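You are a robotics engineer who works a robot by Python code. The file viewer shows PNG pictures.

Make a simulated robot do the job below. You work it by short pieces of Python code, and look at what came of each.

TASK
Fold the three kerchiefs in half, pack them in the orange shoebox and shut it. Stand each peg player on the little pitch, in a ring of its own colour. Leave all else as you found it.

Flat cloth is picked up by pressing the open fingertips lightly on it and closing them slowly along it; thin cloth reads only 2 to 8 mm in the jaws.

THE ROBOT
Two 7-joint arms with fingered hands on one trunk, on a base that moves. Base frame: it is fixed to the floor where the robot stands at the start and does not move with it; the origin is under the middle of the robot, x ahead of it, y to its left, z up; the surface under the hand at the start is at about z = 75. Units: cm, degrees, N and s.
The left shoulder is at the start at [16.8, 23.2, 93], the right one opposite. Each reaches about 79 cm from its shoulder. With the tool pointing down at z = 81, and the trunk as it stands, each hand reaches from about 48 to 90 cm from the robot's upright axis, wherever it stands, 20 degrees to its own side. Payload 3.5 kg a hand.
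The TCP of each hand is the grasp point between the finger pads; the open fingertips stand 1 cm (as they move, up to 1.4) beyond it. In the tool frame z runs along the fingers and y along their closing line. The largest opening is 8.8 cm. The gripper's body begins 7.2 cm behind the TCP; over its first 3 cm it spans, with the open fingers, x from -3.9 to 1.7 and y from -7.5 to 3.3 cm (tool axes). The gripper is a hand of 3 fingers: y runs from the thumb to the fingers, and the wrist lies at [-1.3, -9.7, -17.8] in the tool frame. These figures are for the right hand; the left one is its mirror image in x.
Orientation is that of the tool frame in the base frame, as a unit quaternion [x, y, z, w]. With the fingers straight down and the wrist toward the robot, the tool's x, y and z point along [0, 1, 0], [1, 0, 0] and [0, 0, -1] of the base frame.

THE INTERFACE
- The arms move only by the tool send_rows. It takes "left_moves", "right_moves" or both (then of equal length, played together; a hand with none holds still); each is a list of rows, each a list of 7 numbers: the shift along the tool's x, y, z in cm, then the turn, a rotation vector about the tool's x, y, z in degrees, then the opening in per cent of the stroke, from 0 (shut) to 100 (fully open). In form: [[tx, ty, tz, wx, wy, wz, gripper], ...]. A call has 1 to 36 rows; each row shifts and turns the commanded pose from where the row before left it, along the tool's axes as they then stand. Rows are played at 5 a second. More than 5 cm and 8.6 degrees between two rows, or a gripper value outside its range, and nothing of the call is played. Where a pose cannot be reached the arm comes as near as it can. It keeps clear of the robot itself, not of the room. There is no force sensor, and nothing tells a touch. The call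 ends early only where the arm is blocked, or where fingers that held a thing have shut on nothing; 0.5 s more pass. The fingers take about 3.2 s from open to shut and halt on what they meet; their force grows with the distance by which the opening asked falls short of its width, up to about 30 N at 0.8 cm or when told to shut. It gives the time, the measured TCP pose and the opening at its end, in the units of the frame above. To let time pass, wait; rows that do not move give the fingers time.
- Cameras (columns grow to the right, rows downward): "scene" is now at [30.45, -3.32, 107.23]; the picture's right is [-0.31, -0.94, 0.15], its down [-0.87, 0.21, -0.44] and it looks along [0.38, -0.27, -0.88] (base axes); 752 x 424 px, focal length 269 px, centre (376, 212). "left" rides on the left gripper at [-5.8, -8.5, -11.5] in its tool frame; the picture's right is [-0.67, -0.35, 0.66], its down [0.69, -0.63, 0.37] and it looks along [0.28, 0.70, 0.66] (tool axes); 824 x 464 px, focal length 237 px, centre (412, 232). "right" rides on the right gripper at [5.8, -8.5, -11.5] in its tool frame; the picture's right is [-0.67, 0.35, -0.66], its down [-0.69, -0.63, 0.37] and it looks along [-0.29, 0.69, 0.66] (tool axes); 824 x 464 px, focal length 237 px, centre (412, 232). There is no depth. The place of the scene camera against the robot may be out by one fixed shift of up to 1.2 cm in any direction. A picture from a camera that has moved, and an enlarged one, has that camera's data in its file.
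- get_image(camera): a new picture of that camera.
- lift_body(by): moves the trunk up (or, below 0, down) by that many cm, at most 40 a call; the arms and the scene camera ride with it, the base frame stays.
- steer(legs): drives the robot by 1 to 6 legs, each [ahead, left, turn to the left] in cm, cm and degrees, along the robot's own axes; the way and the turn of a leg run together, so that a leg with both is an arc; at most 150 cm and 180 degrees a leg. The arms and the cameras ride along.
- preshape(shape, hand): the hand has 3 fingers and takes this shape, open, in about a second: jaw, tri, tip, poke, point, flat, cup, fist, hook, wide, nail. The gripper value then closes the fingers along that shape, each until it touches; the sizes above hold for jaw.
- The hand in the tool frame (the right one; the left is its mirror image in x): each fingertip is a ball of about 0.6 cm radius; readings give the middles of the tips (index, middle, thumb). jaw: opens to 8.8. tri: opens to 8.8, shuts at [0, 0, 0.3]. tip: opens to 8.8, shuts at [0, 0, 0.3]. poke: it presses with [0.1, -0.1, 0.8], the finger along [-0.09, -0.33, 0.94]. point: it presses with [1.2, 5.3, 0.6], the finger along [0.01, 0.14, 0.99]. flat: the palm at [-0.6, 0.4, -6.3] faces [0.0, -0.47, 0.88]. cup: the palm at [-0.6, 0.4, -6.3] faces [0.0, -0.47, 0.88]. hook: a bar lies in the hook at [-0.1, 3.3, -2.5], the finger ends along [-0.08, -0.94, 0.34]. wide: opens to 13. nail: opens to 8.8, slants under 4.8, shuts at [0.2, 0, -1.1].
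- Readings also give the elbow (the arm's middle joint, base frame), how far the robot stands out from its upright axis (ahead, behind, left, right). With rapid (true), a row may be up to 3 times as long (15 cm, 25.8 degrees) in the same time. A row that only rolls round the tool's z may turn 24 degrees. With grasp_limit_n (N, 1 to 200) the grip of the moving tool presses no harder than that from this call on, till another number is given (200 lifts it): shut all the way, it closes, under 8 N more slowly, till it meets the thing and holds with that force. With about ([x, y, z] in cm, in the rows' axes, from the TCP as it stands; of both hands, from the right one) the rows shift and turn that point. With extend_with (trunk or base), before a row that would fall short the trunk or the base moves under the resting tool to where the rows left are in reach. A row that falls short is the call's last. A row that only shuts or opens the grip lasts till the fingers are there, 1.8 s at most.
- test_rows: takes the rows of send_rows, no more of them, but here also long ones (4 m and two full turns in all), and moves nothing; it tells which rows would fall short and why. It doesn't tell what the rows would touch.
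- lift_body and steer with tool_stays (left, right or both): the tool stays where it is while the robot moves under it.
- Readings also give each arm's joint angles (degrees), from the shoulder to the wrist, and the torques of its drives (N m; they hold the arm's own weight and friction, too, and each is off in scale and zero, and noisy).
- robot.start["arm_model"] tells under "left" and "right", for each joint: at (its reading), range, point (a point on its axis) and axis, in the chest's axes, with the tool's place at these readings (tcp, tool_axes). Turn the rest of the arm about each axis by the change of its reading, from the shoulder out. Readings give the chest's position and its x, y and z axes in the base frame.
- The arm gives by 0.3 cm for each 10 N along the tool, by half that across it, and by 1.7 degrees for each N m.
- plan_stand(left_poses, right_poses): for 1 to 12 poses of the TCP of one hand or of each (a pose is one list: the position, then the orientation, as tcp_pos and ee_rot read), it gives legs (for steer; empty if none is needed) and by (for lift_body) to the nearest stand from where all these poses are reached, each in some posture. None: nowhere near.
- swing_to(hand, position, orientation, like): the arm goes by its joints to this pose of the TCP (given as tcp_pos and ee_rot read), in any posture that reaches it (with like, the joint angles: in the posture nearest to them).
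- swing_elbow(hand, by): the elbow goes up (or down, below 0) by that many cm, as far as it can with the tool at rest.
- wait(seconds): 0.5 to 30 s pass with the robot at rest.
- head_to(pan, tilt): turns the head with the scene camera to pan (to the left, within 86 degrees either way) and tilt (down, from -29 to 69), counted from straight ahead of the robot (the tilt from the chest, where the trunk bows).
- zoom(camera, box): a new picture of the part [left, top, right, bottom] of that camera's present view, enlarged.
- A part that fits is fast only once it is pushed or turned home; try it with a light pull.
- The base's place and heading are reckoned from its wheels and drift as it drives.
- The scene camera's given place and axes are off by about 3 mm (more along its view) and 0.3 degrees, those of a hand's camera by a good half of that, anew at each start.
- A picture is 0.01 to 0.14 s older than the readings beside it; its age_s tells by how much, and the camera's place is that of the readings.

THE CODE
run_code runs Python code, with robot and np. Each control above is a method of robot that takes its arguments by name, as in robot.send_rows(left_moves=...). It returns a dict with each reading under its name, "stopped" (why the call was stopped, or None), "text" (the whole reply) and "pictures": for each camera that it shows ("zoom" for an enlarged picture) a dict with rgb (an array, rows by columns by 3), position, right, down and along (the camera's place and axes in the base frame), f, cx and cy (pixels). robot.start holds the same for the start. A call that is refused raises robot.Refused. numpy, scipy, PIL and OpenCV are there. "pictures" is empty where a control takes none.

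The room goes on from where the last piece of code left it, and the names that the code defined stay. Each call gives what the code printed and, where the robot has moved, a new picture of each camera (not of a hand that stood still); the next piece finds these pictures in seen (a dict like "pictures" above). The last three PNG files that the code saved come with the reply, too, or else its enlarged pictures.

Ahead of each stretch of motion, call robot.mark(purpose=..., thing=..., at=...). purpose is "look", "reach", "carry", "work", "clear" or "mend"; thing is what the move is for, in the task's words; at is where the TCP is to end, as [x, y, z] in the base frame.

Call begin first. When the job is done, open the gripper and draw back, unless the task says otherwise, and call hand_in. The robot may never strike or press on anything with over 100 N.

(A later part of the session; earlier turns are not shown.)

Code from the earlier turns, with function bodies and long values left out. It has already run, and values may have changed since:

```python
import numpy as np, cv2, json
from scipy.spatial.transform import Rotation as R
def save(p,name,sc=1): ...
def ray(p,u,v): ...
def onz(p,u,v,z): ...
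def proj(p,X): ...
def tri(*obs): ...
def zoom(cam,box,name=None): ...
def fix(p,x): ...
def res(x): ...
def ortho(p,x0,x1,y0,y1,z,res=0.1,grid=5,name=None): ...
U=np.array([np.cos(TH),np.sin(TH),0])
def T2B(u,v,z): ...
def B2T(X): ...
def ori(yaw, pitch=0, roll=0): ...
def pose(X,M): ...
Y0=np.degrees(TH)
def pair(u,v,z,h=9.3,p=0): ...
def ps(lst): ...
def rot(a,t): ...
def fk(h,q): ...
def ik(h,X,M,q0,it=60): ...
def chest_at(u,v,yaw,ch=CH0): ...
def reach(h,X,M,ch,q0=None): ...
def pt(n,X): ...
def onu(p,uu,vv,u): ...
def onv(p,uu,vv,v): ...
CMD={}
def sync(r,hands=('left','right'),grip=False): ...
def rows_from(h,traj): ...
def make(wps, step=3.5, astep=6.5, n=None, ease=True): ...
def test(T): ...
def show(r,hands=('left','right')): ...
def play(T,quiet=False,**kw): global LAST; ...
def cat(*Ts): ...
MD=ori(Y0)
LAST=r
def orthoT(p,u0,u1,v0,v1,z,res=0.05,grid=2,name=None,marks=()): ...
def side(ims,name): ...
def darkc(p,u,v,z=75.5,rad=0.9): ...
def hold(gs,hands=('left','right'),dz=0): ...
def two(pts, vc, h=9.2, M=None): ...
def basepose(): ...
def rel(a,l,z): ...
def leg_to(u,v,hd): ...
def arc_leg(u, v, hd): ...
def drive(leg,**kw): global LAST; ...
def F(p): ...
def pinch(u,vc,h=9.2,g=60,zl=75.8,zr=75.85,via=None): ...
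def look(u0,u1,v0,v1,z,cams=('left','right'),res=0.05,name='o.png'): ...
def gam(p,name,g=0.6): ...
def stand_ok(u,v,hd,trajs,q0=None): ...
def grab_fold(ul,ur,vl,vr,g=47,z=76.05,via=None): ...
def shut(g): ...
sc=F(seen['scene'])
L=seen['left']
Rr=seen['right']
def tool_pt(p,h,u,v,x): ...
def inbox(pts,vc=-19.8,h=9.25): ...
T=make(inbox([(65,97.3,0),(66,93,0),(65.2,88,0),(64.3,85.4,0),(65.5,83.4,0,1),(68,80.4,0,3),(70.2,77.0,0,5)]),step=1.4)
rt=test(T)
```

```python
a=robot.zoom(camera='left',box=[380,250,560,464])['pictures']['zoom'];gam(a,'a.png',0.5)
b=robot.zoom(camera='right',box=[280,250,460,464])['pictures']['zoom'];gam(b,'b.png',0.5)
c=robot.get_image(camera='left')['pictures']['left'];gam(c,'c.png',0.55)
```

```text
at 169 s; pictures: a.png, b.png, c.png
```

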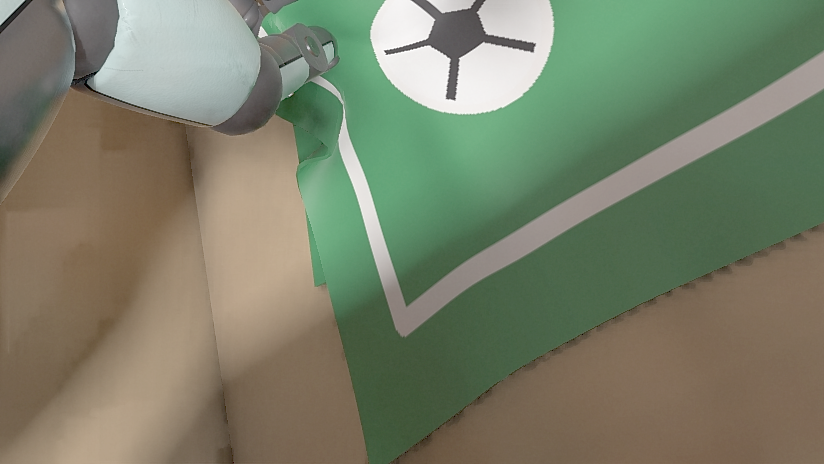

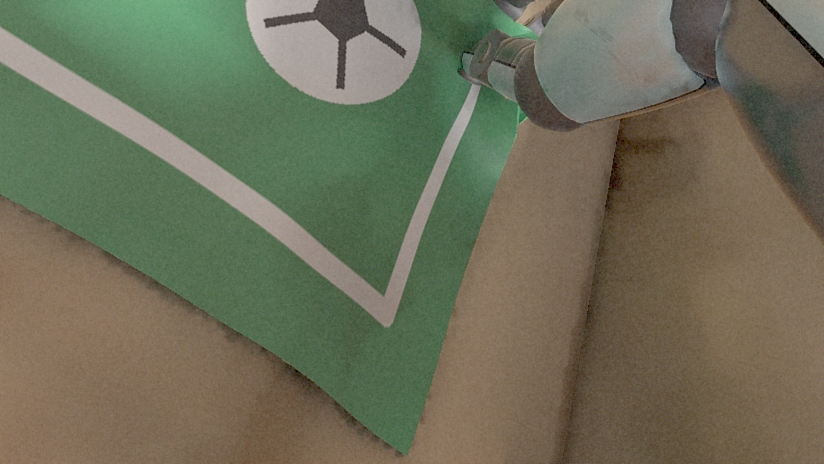

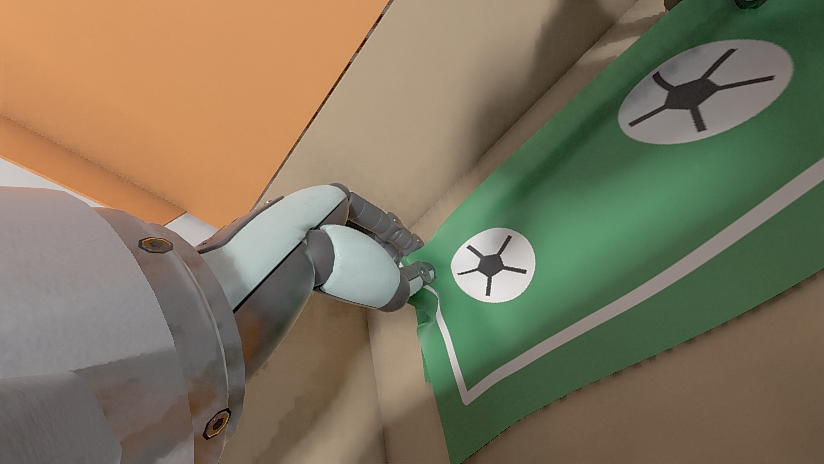

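```python
robot.mark(purpose='mend',thing='green kerchief',at=list(T2B(70.4,-10.5,77.0)))
T=make(inbox([(68,82,0,0),(65,86.8,0,-5),(61.8,87,0,-8),(60.9,85.3,0,-9),(61.9,83.2,0,-8),(64.3,80.3,0,-6),(66.8,78.1,0,-2),(70.3,77.0,0,5)]),step=1.2)
rt=test(T)
if 'every row' in rt['text']:
    r=play(T);look(55,80,-39,0,75.7,res=0.06)
    a=robot.zoom(camera='left',box=[380,250,560,464])['pictures']['zoom'];gam(a,'a.png',0.5)
    b=robot.zoom(camera='right',box=[280,250,460,464])['pictures']['zoom'];gam(b,'b.png',0.5)
```

```text
every row is in reach
left fingertips at the last pose, as now bent (base frame): [[63.4, -35.2, 76.7], [63.0, -33.6, 76.9], [62.4, -34.6, 77.1]]
right fingertips at the last pose, as now bent (base frame): [[56.5, -51.4, 76.6], [55.7, -52.9, 76.8], [55.6, -51.6, 77.0]]
t 175.4 stopped None
left T [ 70.56 -10.55  76.94] err [ 0.04 -0.02 -0.06] ang [0.3 0.2 0. ] w 0.31 tips [[-0.52, 1.11, 0.4], [0.83, 0.27, 0.06], [-0.22, 0.05, -0.09]] 
   q [109.7, 25.9, -61.0, 63.1, 70.7, -91.8, 87.8] tau [14.78, 4.7, 5.06, 1.02, -0.38, 0.15, 0.09] elbowT [41.8  13.54 90.5 ]
right T [ 70.12 -29.05  76.96] err [ 0.04 -0.01 -0.04] ang [0.2 0.3 0.2] w 0.0 tips [[0.47, 0.78, 0.4], [-1.22, 0.53, 0.22], [-0.12, -0.01, 0.05]] 
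   q [114.6, 65.6, -85.2, 86.2, -132.5, 65.5, -140.1] tau [13.33, 3.27, 6.41, -0.92, -0.26, -0.23, -0.04] elbowT [ 36.22 -48.34  97.3 ]
at 175 s; pictures: scene, o.png, a.png, b.png
```

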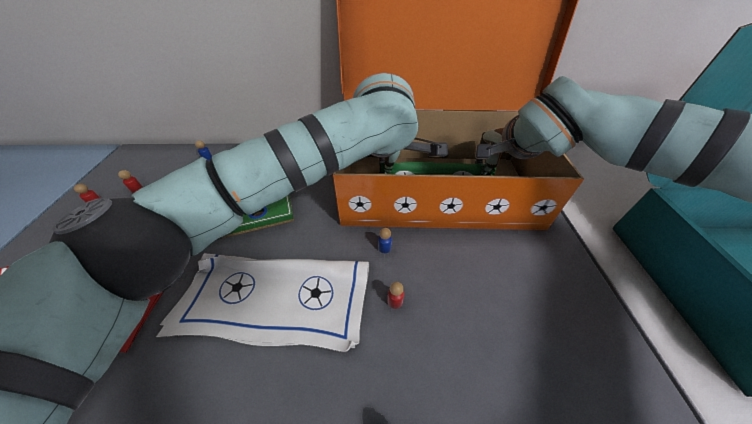

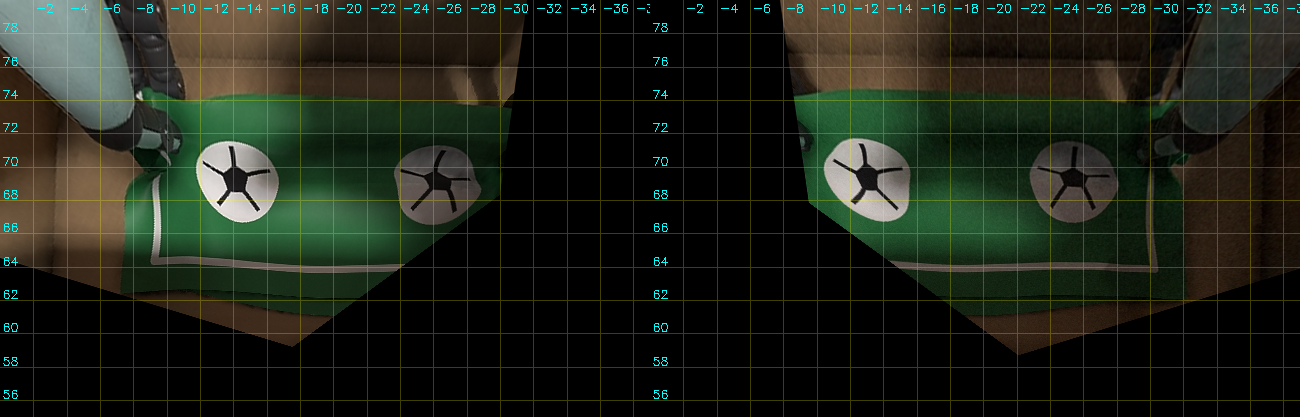

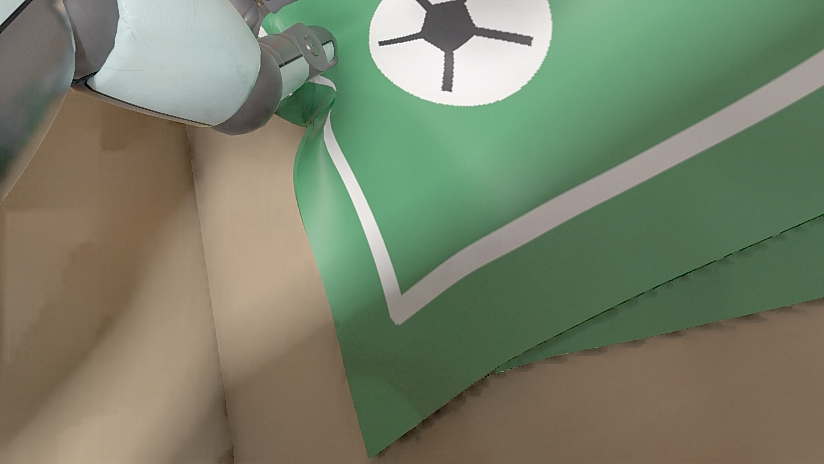

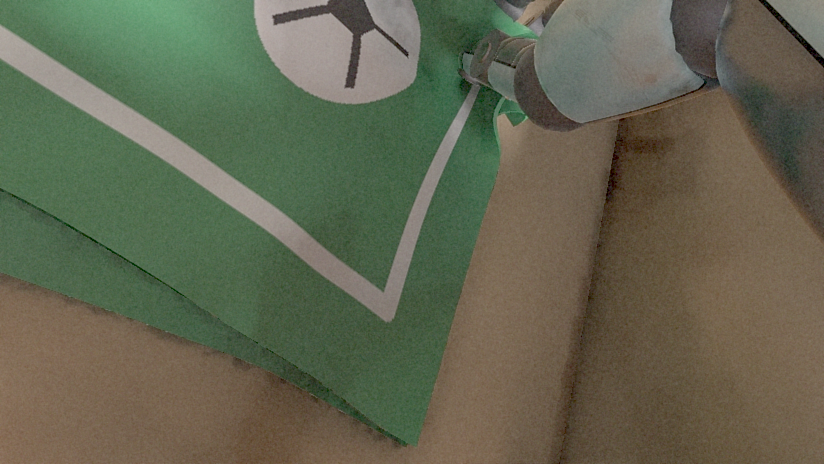

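```python
robot.mark(purpose='clear',thing='green kerchief',at=list(T2B(67,-10.5,90)))
T=cat(make(inbox([(70.7,77.1,28,5)]),n=5,ease=False),make(inbox([(70.6,80,32,5),(69,86,36,3),(67,90,40,0)]),step=2.2))
rt=test(T)
if 'every row' in rt['text']:
    r=play(T);look(55,80,-39,0,75.9,res=0.06)
```

```text
every row is in reach
left fingertips at the last pose, as now bent (base frame): [[60.3, -34.1, 89.6], [59.9, -32.4, 89.9], [59.4, -33.4, 90.1]]
right fingertips at the last pose, as now bent (base frame): [[53.4, -50.2, 89.6], [52.6, -51.7, 89.8], [52.4, -50.5, 90.0]]
t 181.1 stopped None
left T [ 67.17 -10.57  90.02] err [-0.05 -0.    0.02] ang [ 0.  -0.4 -0.1] w 3.43 tips [[-0.52, 2.38, 0.33], [0.91, 2.4, 0.46], [-0.03, -2.4, 0.18]] 
   q [121.6, 27.2, -53.2, 61.9, 89.4, -112.4, 90.8] tau [14.85, 4.88, 4.95, 0.71, -0.26, 0.08, 0.09] elbowT [41.48 12.68 97.5 ]
right T [ 66.84 -29.01  89.95] err [ 0.07  0.01 -0.05] ang [ 0.1 -0.2 -0.1] w 3.35 tips [[0.41, 2.29, 0.29], [-0.92, 2.31, 0.37], [-0.16, -2.48, 0.33]] 
   q [130.3, 68.9, -84.6, 84.6, -121.4, 83.6, -156.5] tau [13.14, 1.67, 6.14, -1.07, -0.23, -0.2, 0.01] elbowT [ 34.35 -48.18 103.8 ]
at 181 s; pictures: scene, right, left, o.png
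```

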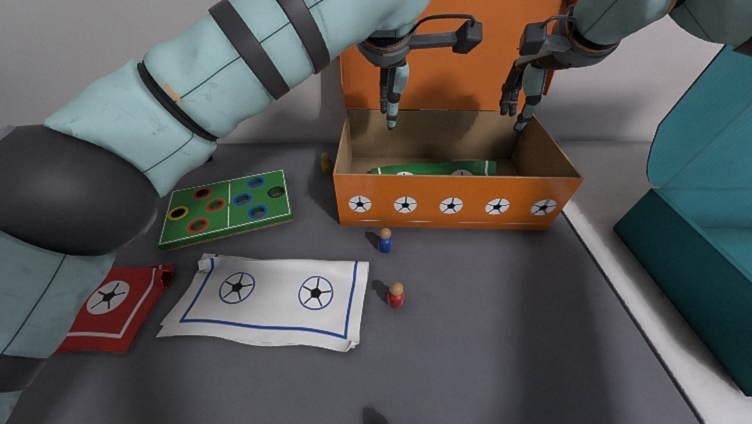

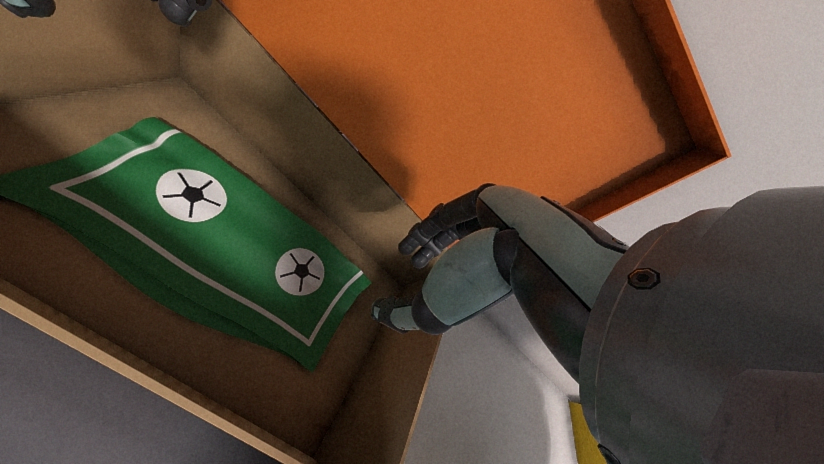

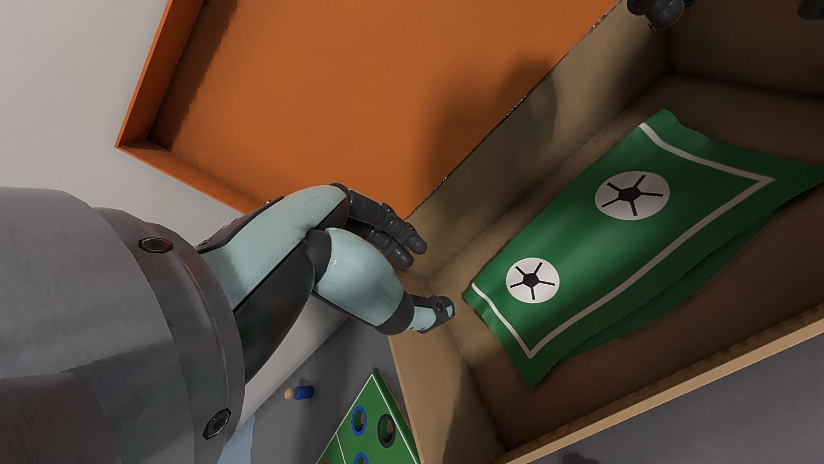

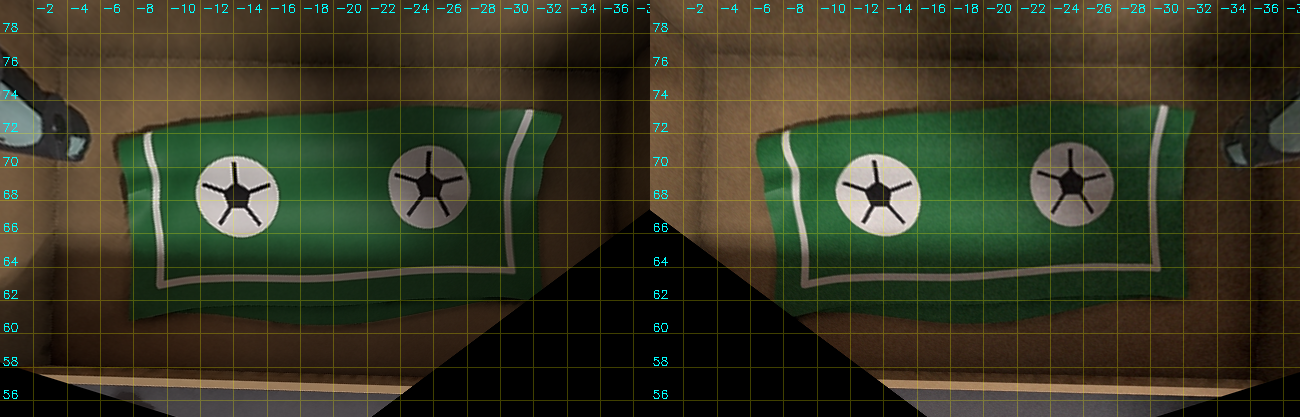

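```python
robot.mark(purpose='reach',thing='white kerchief',at=list(T2B(50.2,14.4,80)))
T=make({'left':[(T2B(55,4,90.5),MD,42),(T2B(50.6,13.4,86),MD,42),(T2B(50.2,14.4,80),MD,42)],'right':[(T2B(55,-14.5,90.5),MD,42),(T2B(50,-5.1,86),MD,42),(T2B(49.4,-4.1,80),MD,42)]},step=3)
rt=test(T)
if 'every row' in rt['text']:
    r=play(T);P=look(34,58,-12,22,75.7,res=0.05)
```

```text
every row is in reach
left fingertips at the last pose, as now bent (base frame): [[54.2, -5.2, 79.6], [54.7, -3.9, 79.5], [49.8, -3.1, 79.7]]
right fingertips at the last pose, as now bent (base frame): [[47.3, -21.3, 79.6], [46.8, -22.6, 79.5], [42.7, -20.3, 79.6]]
t 185.3 stopped None
left T [50.29 14.38 79.91] err [ 0.08 -0.05 -0.09] ang [-0.3  0.2 -0.1] w 3.63 tips [[-0.52, 2.38, 0.33], [1.01, 2.53, 0.43], [-0.02, -2.5, 0.17]] 
   q [83.2, 84.6, -40.2, 131.5, 96.8, -100.9, 99.4] tau [8.5, 5.52, 5.51, -0.87, -0.32, 0.03, 0.08] elbowT [27.27 41.01 93.6 ]
right T [49.52 -4.16 79.93] err [ 0.09 -0.1  -0.07] ang [-0.1 -0.1 -0.1] w 3.56 tips [[0.44, 2.41, 0.22], [-0.92, 2.42, 0.38], [0.01, -2.51, 0.27]] 
   q [134.7, 39.5, -89.1, 110.7, -140.0, 99.4, -106.8] tau [12.97, 2.76, 5.97, -1.4, -0.33, -0.01, 0.0] elbowT [ 39.73 -33.6  104.2 ]
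at 185 s; pictures: scene, right, left, o.png
```

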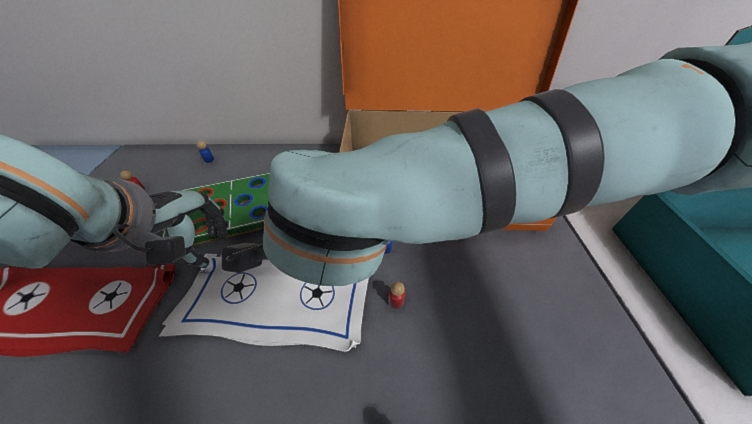

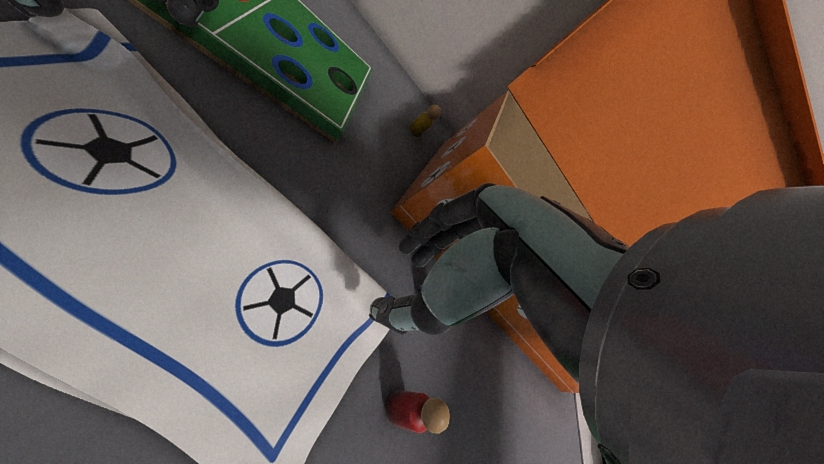

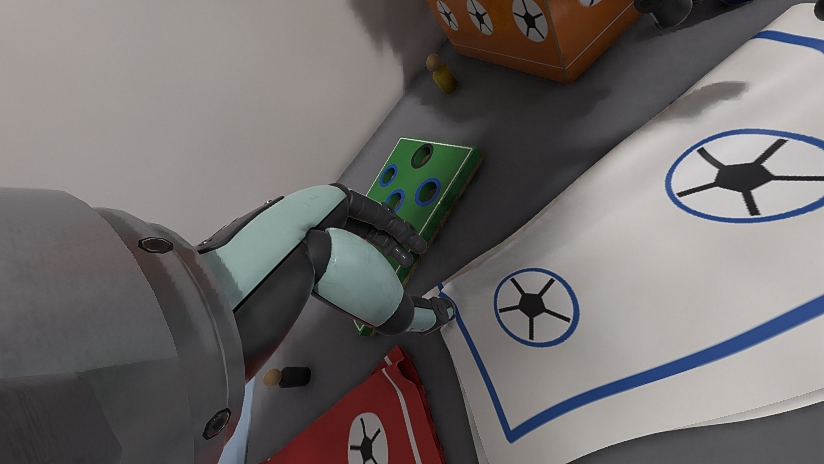

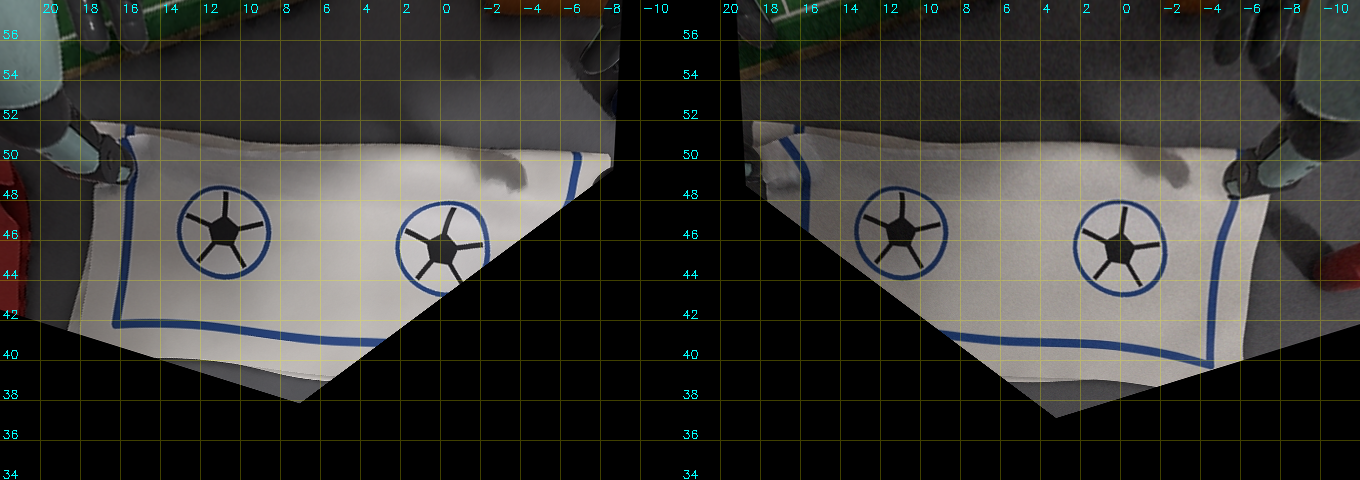

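```python
sync(LAST)
def shut_back(g,back):
    gs=list(range(g-5,0,-5))+[0,0]
    T={h:[(CMD[h][0]-U*back*min(1,(g-x)/g),CMD[h][1],x) for x in gs] for h in('left','right')}
    try: return play(T)
    except RuntimeError: return LAST
robot.mark(purpose='reach',thing='white kerchief',at=list(T2B(49.3,14.4,76.1)))
r=play(make({'left':[(T2B(50.3,14.4,76.05),MD,40)],'right':[(T2B(49.1,-4.1,76.1),MD,40)]},step=1.1))
r=shut_back(40,1.0)
P=look(34,58,-12,22,75.7,res=0.05)
```

```text
t 186.9 stopped None
left T [50.24 14.38 76.08] err [-0.06  0.01  0.03] ang [ 0.1  0.1 -0.1] w 3.56 tips [[-0.52, 2.38, 0.33], [1.05, 2.38, 0.45], [-0.02, -2.5, 0.17]] 
   q [77.8, 82.9, -42.0, 132.5, 88.6, -97.9, 99.8] tau [7.63, 5.68, 5.16, -0.49, -0.13, 0.11, 0.04] elbowT [27.14 41.07 91.7 ]
right T [49.04 -4.03 76.18] err [-0.03  0.09  0.08] ang [ 0.   0.  -0.1] w 3.51 tips [[0.54, 2.27, 0.33], [-0.83, 2.27, 0.45], [0.01, -2.51, 0.27]] 
   q [131.4, 37.4, -91.7, 111.9, -144.1, 98.0, -102.2] tau [11.88, 3.07, 5.45, -1.04, -0.2, -0.02, -0.08] elbowT [ 40.34 -32.95 102.2 ]
t 189.1 stopped None
left T [49.24 14.4  76.18] err [-0.05  0.02  0.13] ang [ 0.1  0.1 -0.1] w 0.0 tips [[-0.58, 0.34, 0.35], [0.97, 0.19, 0.39], [-0.03, -1.01, 0.4]] 
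   q [77.4, 84.2, -41.7, 134.6, 89.1, -97.9, 101.1] tau [6.58, 5.96, 3.64, -0.16, 0.13, 0.07, 0.06] elbowT [26.72 41.34 92.1 ]
right T [48.04 -4.08 76.14] err [-0.05  0.04  0.04] ang [-0.1 -0.1 -0.1] w 0.5 tips [[0.65, 0.69, 0.3], [-0.95, 0.48, 0.17], [-0.05, -0.04, -0.09]] 
   q [131.9, 37.4, -91.8, 113.8, -144.4, 98.9, -100.7] tau [12.21, 3.59, 5.89, -0.69, -0.32, 0.01, -0.02] elbowT [ 40.3  -32.86 102.4 ]
at 190 s; pictures: scene, right, left, o.png
```

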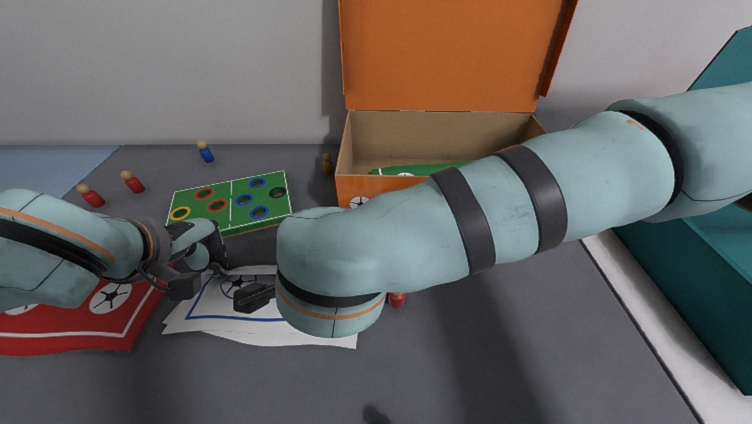

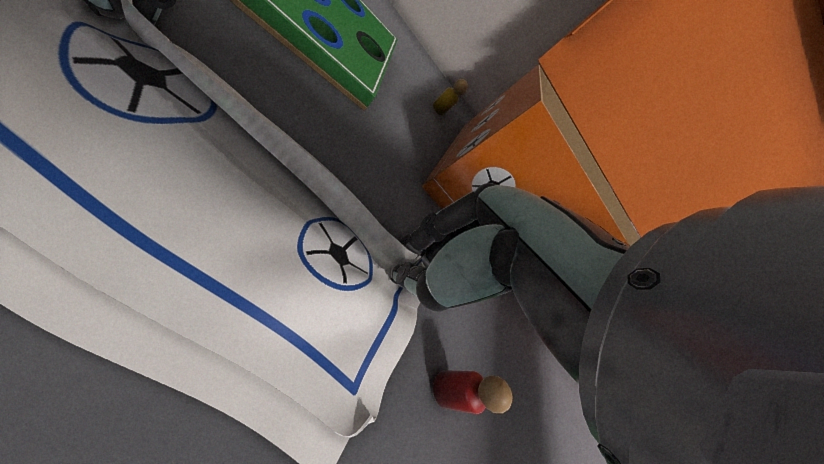

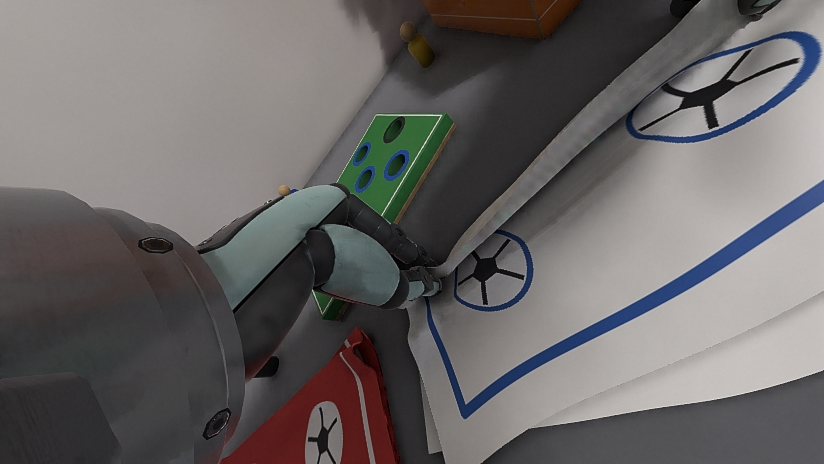

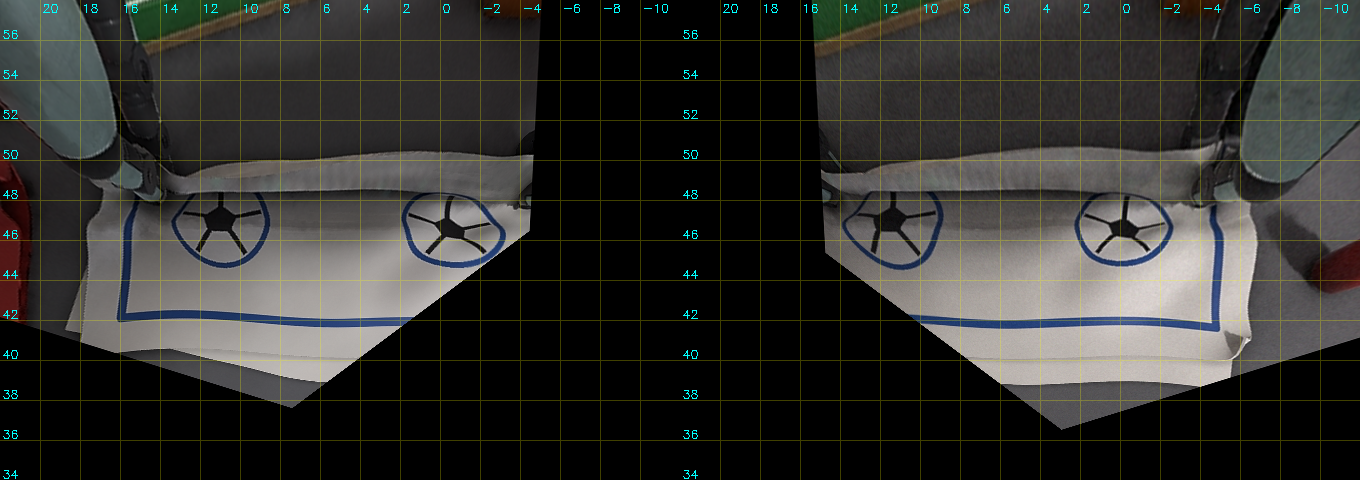

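```python
robot.mark(purpose='carry',thing='white kerchief',at=list(T2B(60,-10.4,98.5)))
T=make({'left':[(T2B(48.5,14.4,80),MD,0),(T2B(48,14,89),MD,0),(T2B(51,4,97),MD,0),(T2B(60.2,-10.5,98.5),MD,0)],'right':[(T2B(47.6,-4.1,80),MD,0),(T2B(47.5,-4.5,89),MD,0),(T2B(50.5,-14.5,97),MD,0),(T2B(59.8,-29,98.5),MD,0)]},step=2.2)
rt=test(T)
if 'every row' in rt['text']:
    r=play(T);zoom('scene',[330,40,630,210],'g');zoom('right',[200,170,510,440],'gr');
```

```text
every row is in reach
left fingertips at the last pose, as now bent (base frame): [[52.5, -31.2, 98.2], [53.1, -29.8, 98.2], [52.0, -30.4, 98.2]]
right fingertips at the last pose, as now bent (base frame): [[46.8, -47.6, 98.2], [46.0, -48.9, 98.3], [46.0, -47.8, 98.6]]
t 195.5 stopped None
left T [ 59.96 -10.52  98.46] err [-0.23  0.06 -0.04] ang [ 0.2  0.1 -0.2] w 0.0 tips [[-0.49, 0.09, 0.26], [1.0, 0.01, 0.29], [0.03, -0.65, 0.32]] 
   q [131.5, 33.3, -55.4, 72.7, 110.3, -127.9, 107.2] tau [14.1, 4.21, 5.11, -0.97, -0.32, 0.0, 0.07] elbowT [ 40.09  14.4  103.4 ]
right T [ 59.61 -28.99  98.48] err [-0.17  0.08 -0.02] ang [ 0.   0.  -0.1] w 0.0 tips [[0.6, 0.82, 0.48], [-1.04, 0.4, 0.24], [0.04, 0.13, -0.01]] 
   q [143.4, 75.7, -85.6, 93.9, -119.6, 97.1, -159.3] tau [11.1, -0.15, 5.82, -1.73, -0.25, -0.25, -0.02] elbowT [ 30.32 -49.98 108.  ]
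at 196 s; pictures: scene, right, left, zg.png, zgr.png
```

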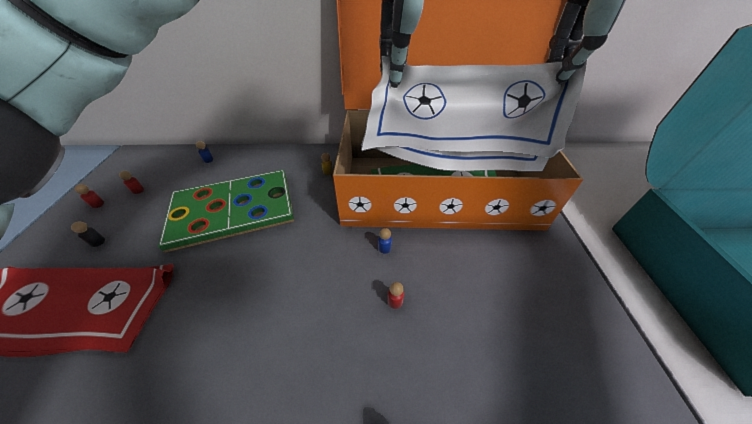

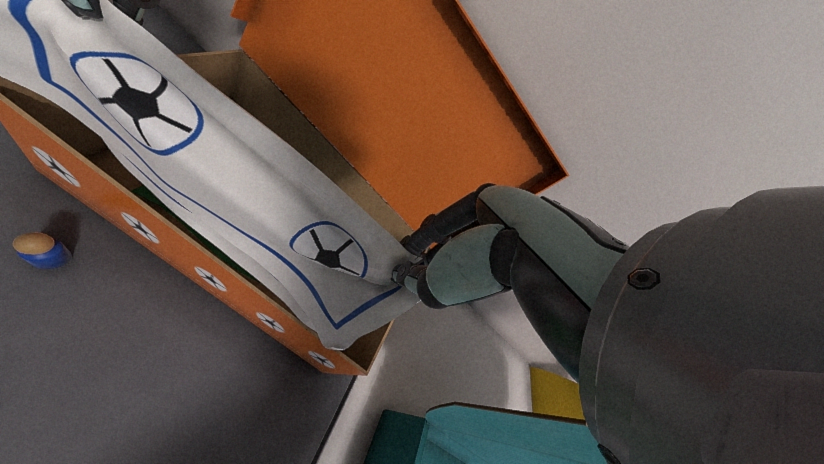

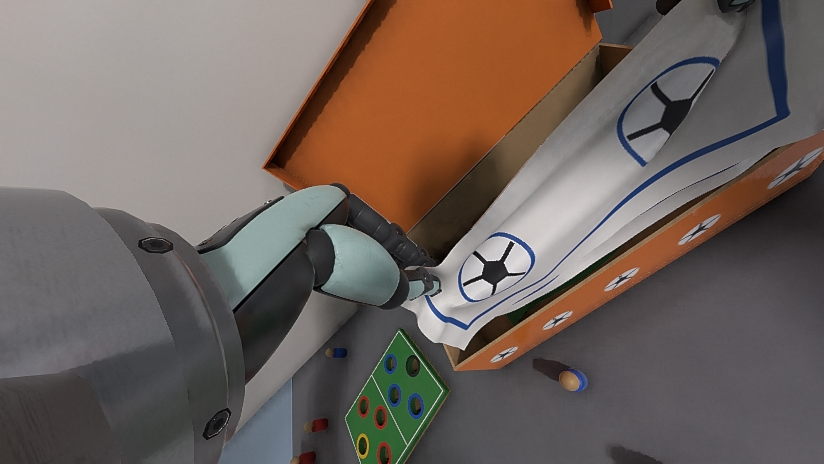

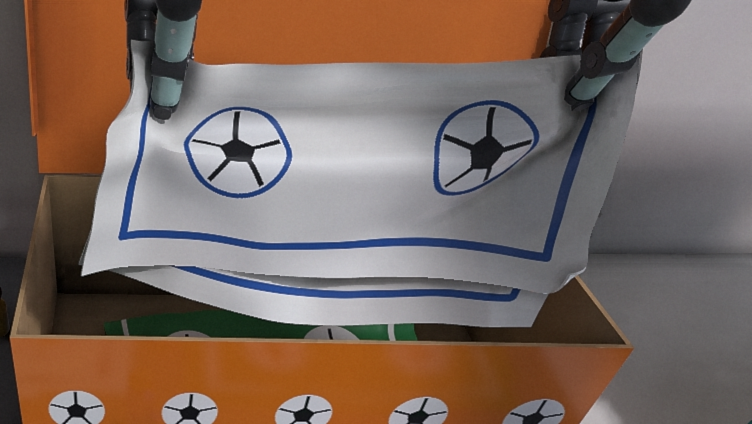

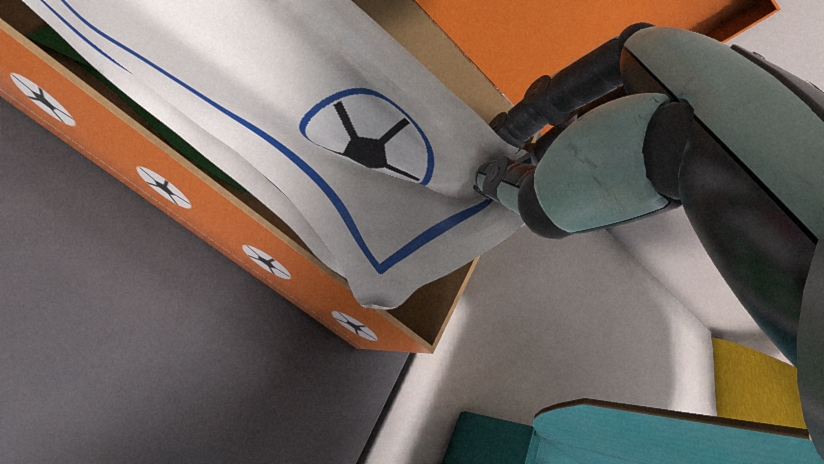

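```python
robot.mark(purpose='carry',thing='white kerchief',at=list(T2B(70.5,-10.5,78.5)))
ps_=(-2,-7,-8,-7,-5,-1,5)
T=make({'left':[(T2B(u,-10.7,z),ori(Y0,p),0) for (u,z),p in zip(((62,96),(61.7,88.5),(61.3,86.3),(62.2,84.2),(64.6,81.6),(67.3,79.6),(70.5,78.5)),ps_)],
        'right':[(T2B(u,-29.2,z),ori(Y0,p),0) for (u,z),p in zip(((62,96),(61.8,88.7),(61.9,86.6),(62.9,84.7),(65,82),(67.3,79.8),(70.1,78.5)),ps_)]},step=1.3)
rt=test(T)
if 'every row' in rt['text']:
    r=play(T);look(55,80,-39,0,76.2,res=0.06)
    a=robot.zoom(camera='left',box=[380,250,560,464])['pictures']['zoom'];gam(a,'a.png',0.7)
    b=robot.zoom(camera='right',box=[280,250,460,464])['pictures']['zoom'];gam(b,'b.png',0.7)
```

```text
every row is in reach
left fingertips at the last pose, as now bent (base frame): [[62.1, -34.9, 78.2], [62.6, -33.5, 78.2], [61.6, -34.2, 78.1]]
right fingertips at the last pose, as now bent (base frame): [[56.5, -51.4, 78.2], [55.5, -52.7, 78.4], [55.6, -51.7, 78.5]]
t 200.6 stopped None
left T [ 70.23 -10.76  78.45] err [-0.28  0.03 -0.05] ang [-0.   0.4 -0.4] w 0.0 tips [[-0.49, 0.09, 0.26], [1.0, 0.01, 0.29], [0.03, -0.65, 0.32]] 
   q [110.1, 25.8, -58.5, 63.8, 71.5, -94.6, 87.6] tau [15.1, 4.59, 5.17, 1.3, -0.39, 0.15, 0.12] elbowT [41.8  13.54 90.8 ]
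right T [ 69.96 -29.13  78.47] err [-0.11  0.12 -0.03] ang [ 0.1  0.  -0.1] w 0.0 tips [[0.6, 0.82, 0.48], [-1.04, 0.4, 0.24], [0.08, 0.05, 0.0]] 
   q [116.8, 66.4, -86.0, 86.7, -131.2, 66.5, -140.9] tau [13.8, 3.89, 6.47, -0.45, -0.34, -0.21, 0.02] elbowT [ 35.94 -48.44  98.3 ]
at 201 s; pictures: scene, right, left, o.png, a.png, b.png
```

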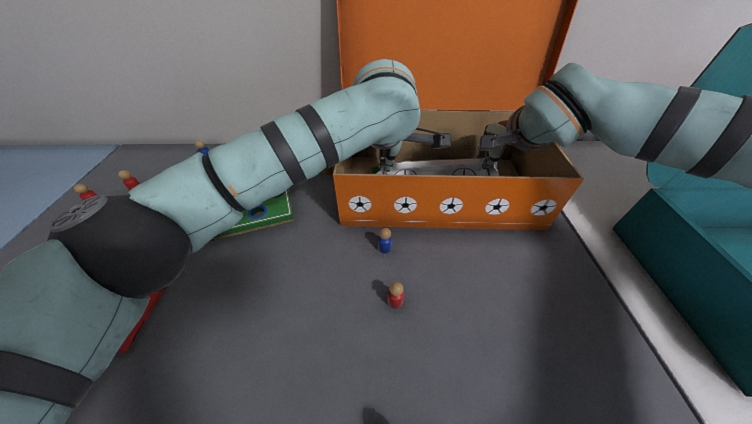

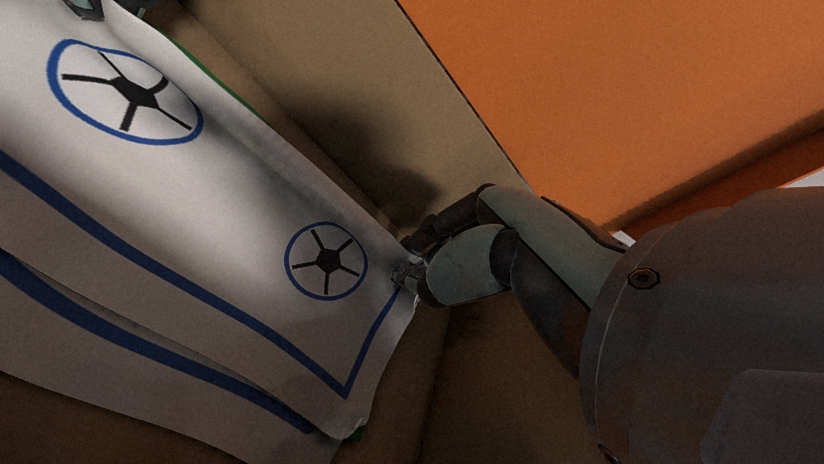

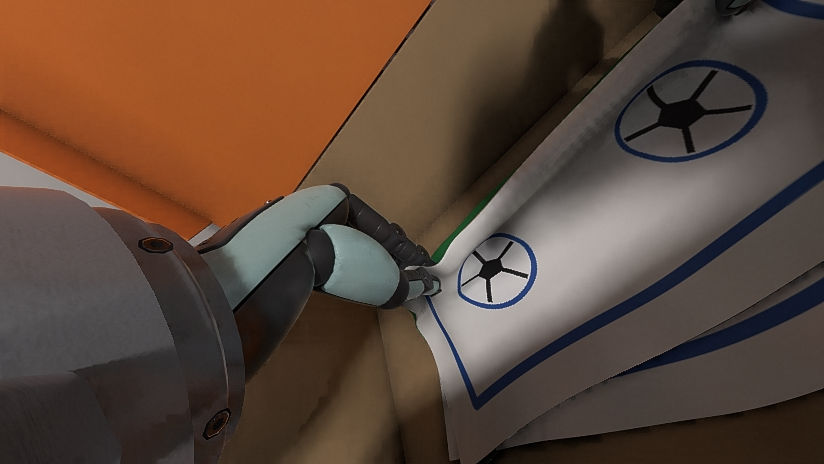

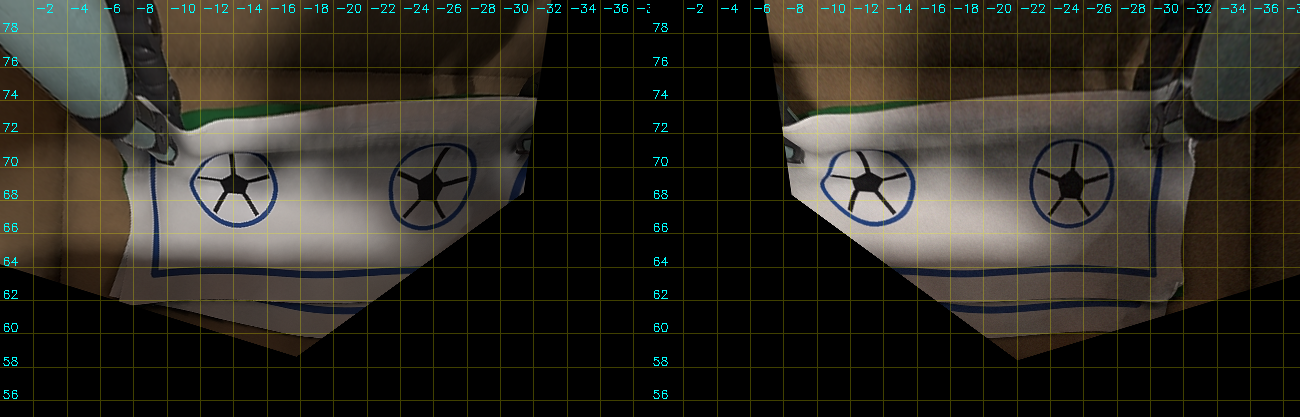

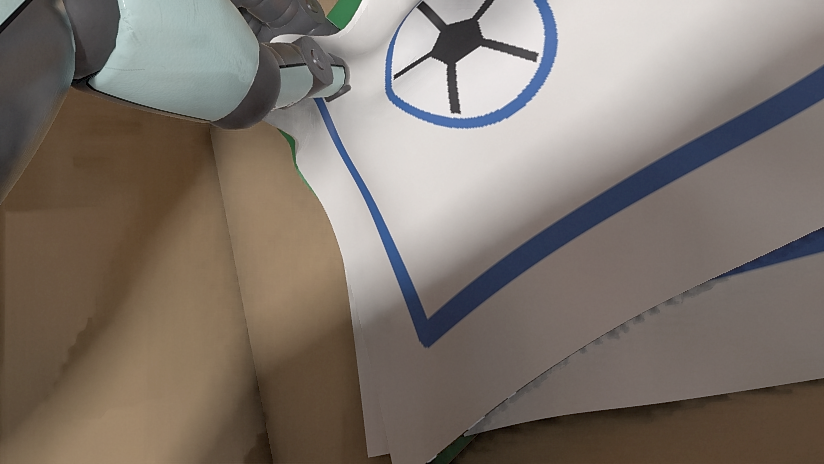

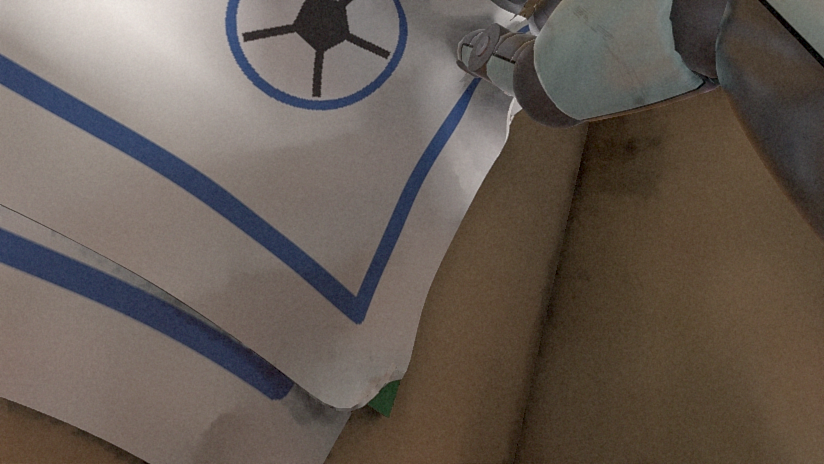

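```python
robot.mark(purpose='work',thing='white kerchief',at=list(T2B(68.3,-29.0,78.3)))
T=make({'left':[(T2B(70.4,-10.7,78.5),ori(Y0,5),0)],'right':[(T2B(68.3,-29.0,78.3),ori(Y0,3),0)]},step=0.5)
r=play(T);look(55,80,-39,0,76.2,res=0.06);
```

```text
t 202.9 stopped None
left T [ 70.2  -10.75  78.49] err [-0.21  0.02 -0.01] ang [-0.   0.4 -0.3] w 0.0 tips [[-0.49, 0.09, 0.26], [1.0, 0.01, 0.29], [0.03, -0.65, 0.32]] 
   q [110.1, 25.9, -58.5, 63.9, 71.5, -94.7, 87.7] tau [15.71, 4.13, 5.19, 0.85, -0.32, 0.11, 0.09] elbowT [41.8  13.54 90.9 ]
right T [ 68.22 -28.9   78.29] err [-0.04  0.12 -0.01] ang [ 0.1 -0.2 -0.1] w 0.0 tips [[0.6, 0.82, 0.48], [-1.04, 0.4, 0.24], [0.08, 0.05, 0.0]] 
   q [117.2, 68.0, -86.3, 90.5, -131.0, 68.6, -140.0] tau [13.3, 3.51, 6.69, -0.66, -0.19, -0.18, -0.04] elbowT [ 35.51 -49.02  98.6 ]
at 203 s; pictures: scene, right, o.png
```

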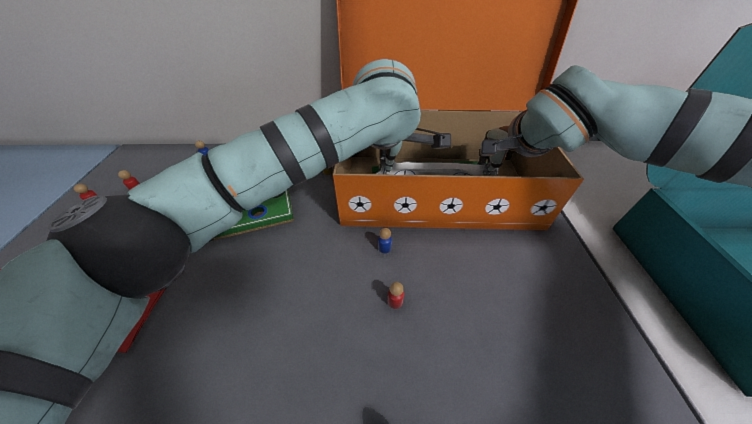

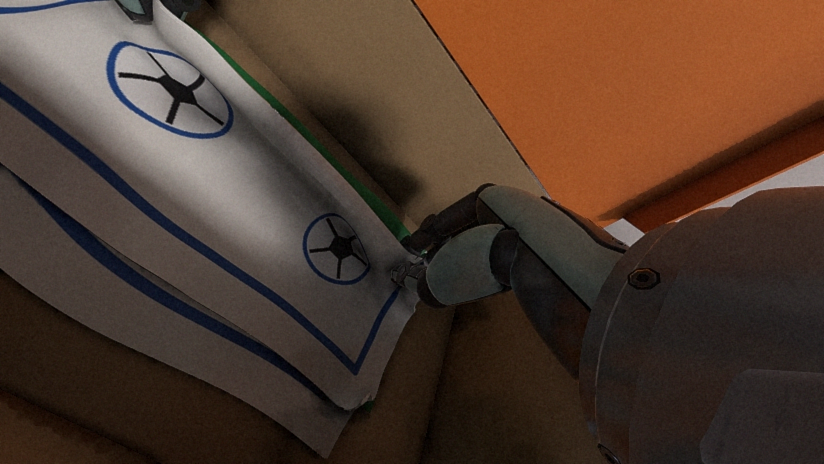

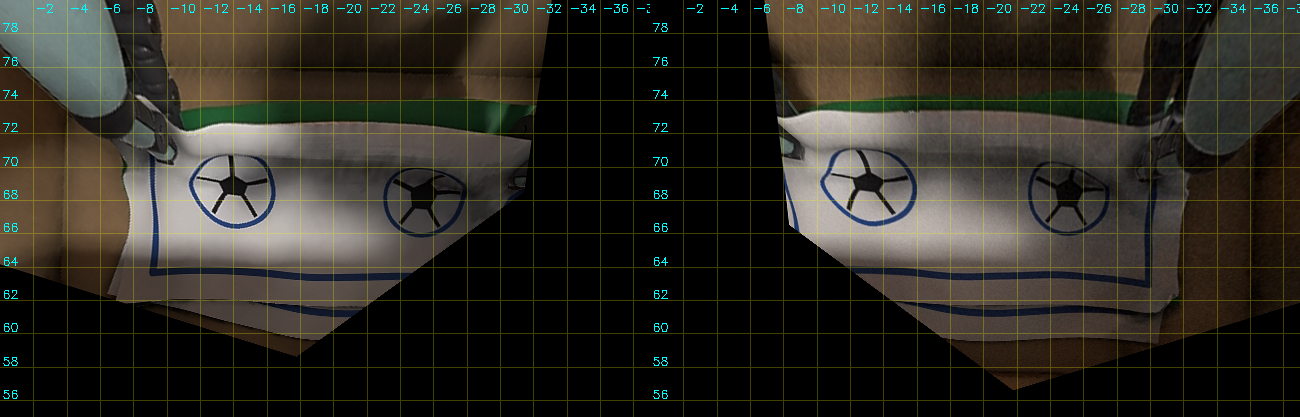

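```python
robot.mark(purpose='clear',thing='white kerchief',at=list(T2B(66,-10.5,91)))
T=cat(make({'left':[(T2B(71.0,-10.7,78.6),ori(Y0,5),28)],'right':[(T2B(69.6,-29.0,78.6),ori(Y0,5),28)]},n=5,ease=False),
      make(inbox([(70.8,80.2,32,6),(69.5,86,36,3),(66,91,40,0)]),step=2.2))
rt=test(T)
if 'every row' in rt['text']:
    r=play(T);look(55,80,-39,0,76.4,res=0.06)
```

```text
every row is in reach
left fingertips at the last pose, as now bent (base frame): [[58.1, -33.3, 90.7], [58.6, -31.9, 90.7], [57.6, -32.6, 90.7]]
right fingertips at the last pose, as now bent (base frame): [[52.4, -49.7, 90.6], [51.5, -51.0, 90.8], [51.6, -49.9, 91.0]]
t 206.9 stopped None
left T [ 66.   -10.56  90.97] err [-0.21  0.07 -0.03] ang [ 0.3  0.  -0.1] w 3.44 tips [[-0.47, 2.38, 0.3], [0.89, 2.36, 0.33], [-0.06, -2.4, 0.19]] 
   q [121.4, 27.5, -51.2, 64.3, 91.4, -116.8, 93.8] tau [15.44, 3.95, 5.07, 0.46, -0.21, 0.06, 0.04] elbowT [41.5 12.9 97.6]
right T [ 65.68 -28.99  91.  ] err [-0.08  0.09  0.  ] ang [ 0.  -0.3 -0.1] w 3.37 tips [[0.47, 2.44, 0.23], [-0.91, 2.29, 0.27], [0.06, -2.41, 0.24]] 
   q [132.3, 70.4, -85.4, 87.1, -121.2, 84.9, -155.8] tau [13.3, 0.66, 6.21, -1.53, -0.19, -0.16, -0.05] elbowT [ 33.67 -48.64 104.5 ]
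at 207 s; pictures: scene, right, left, o.png
```

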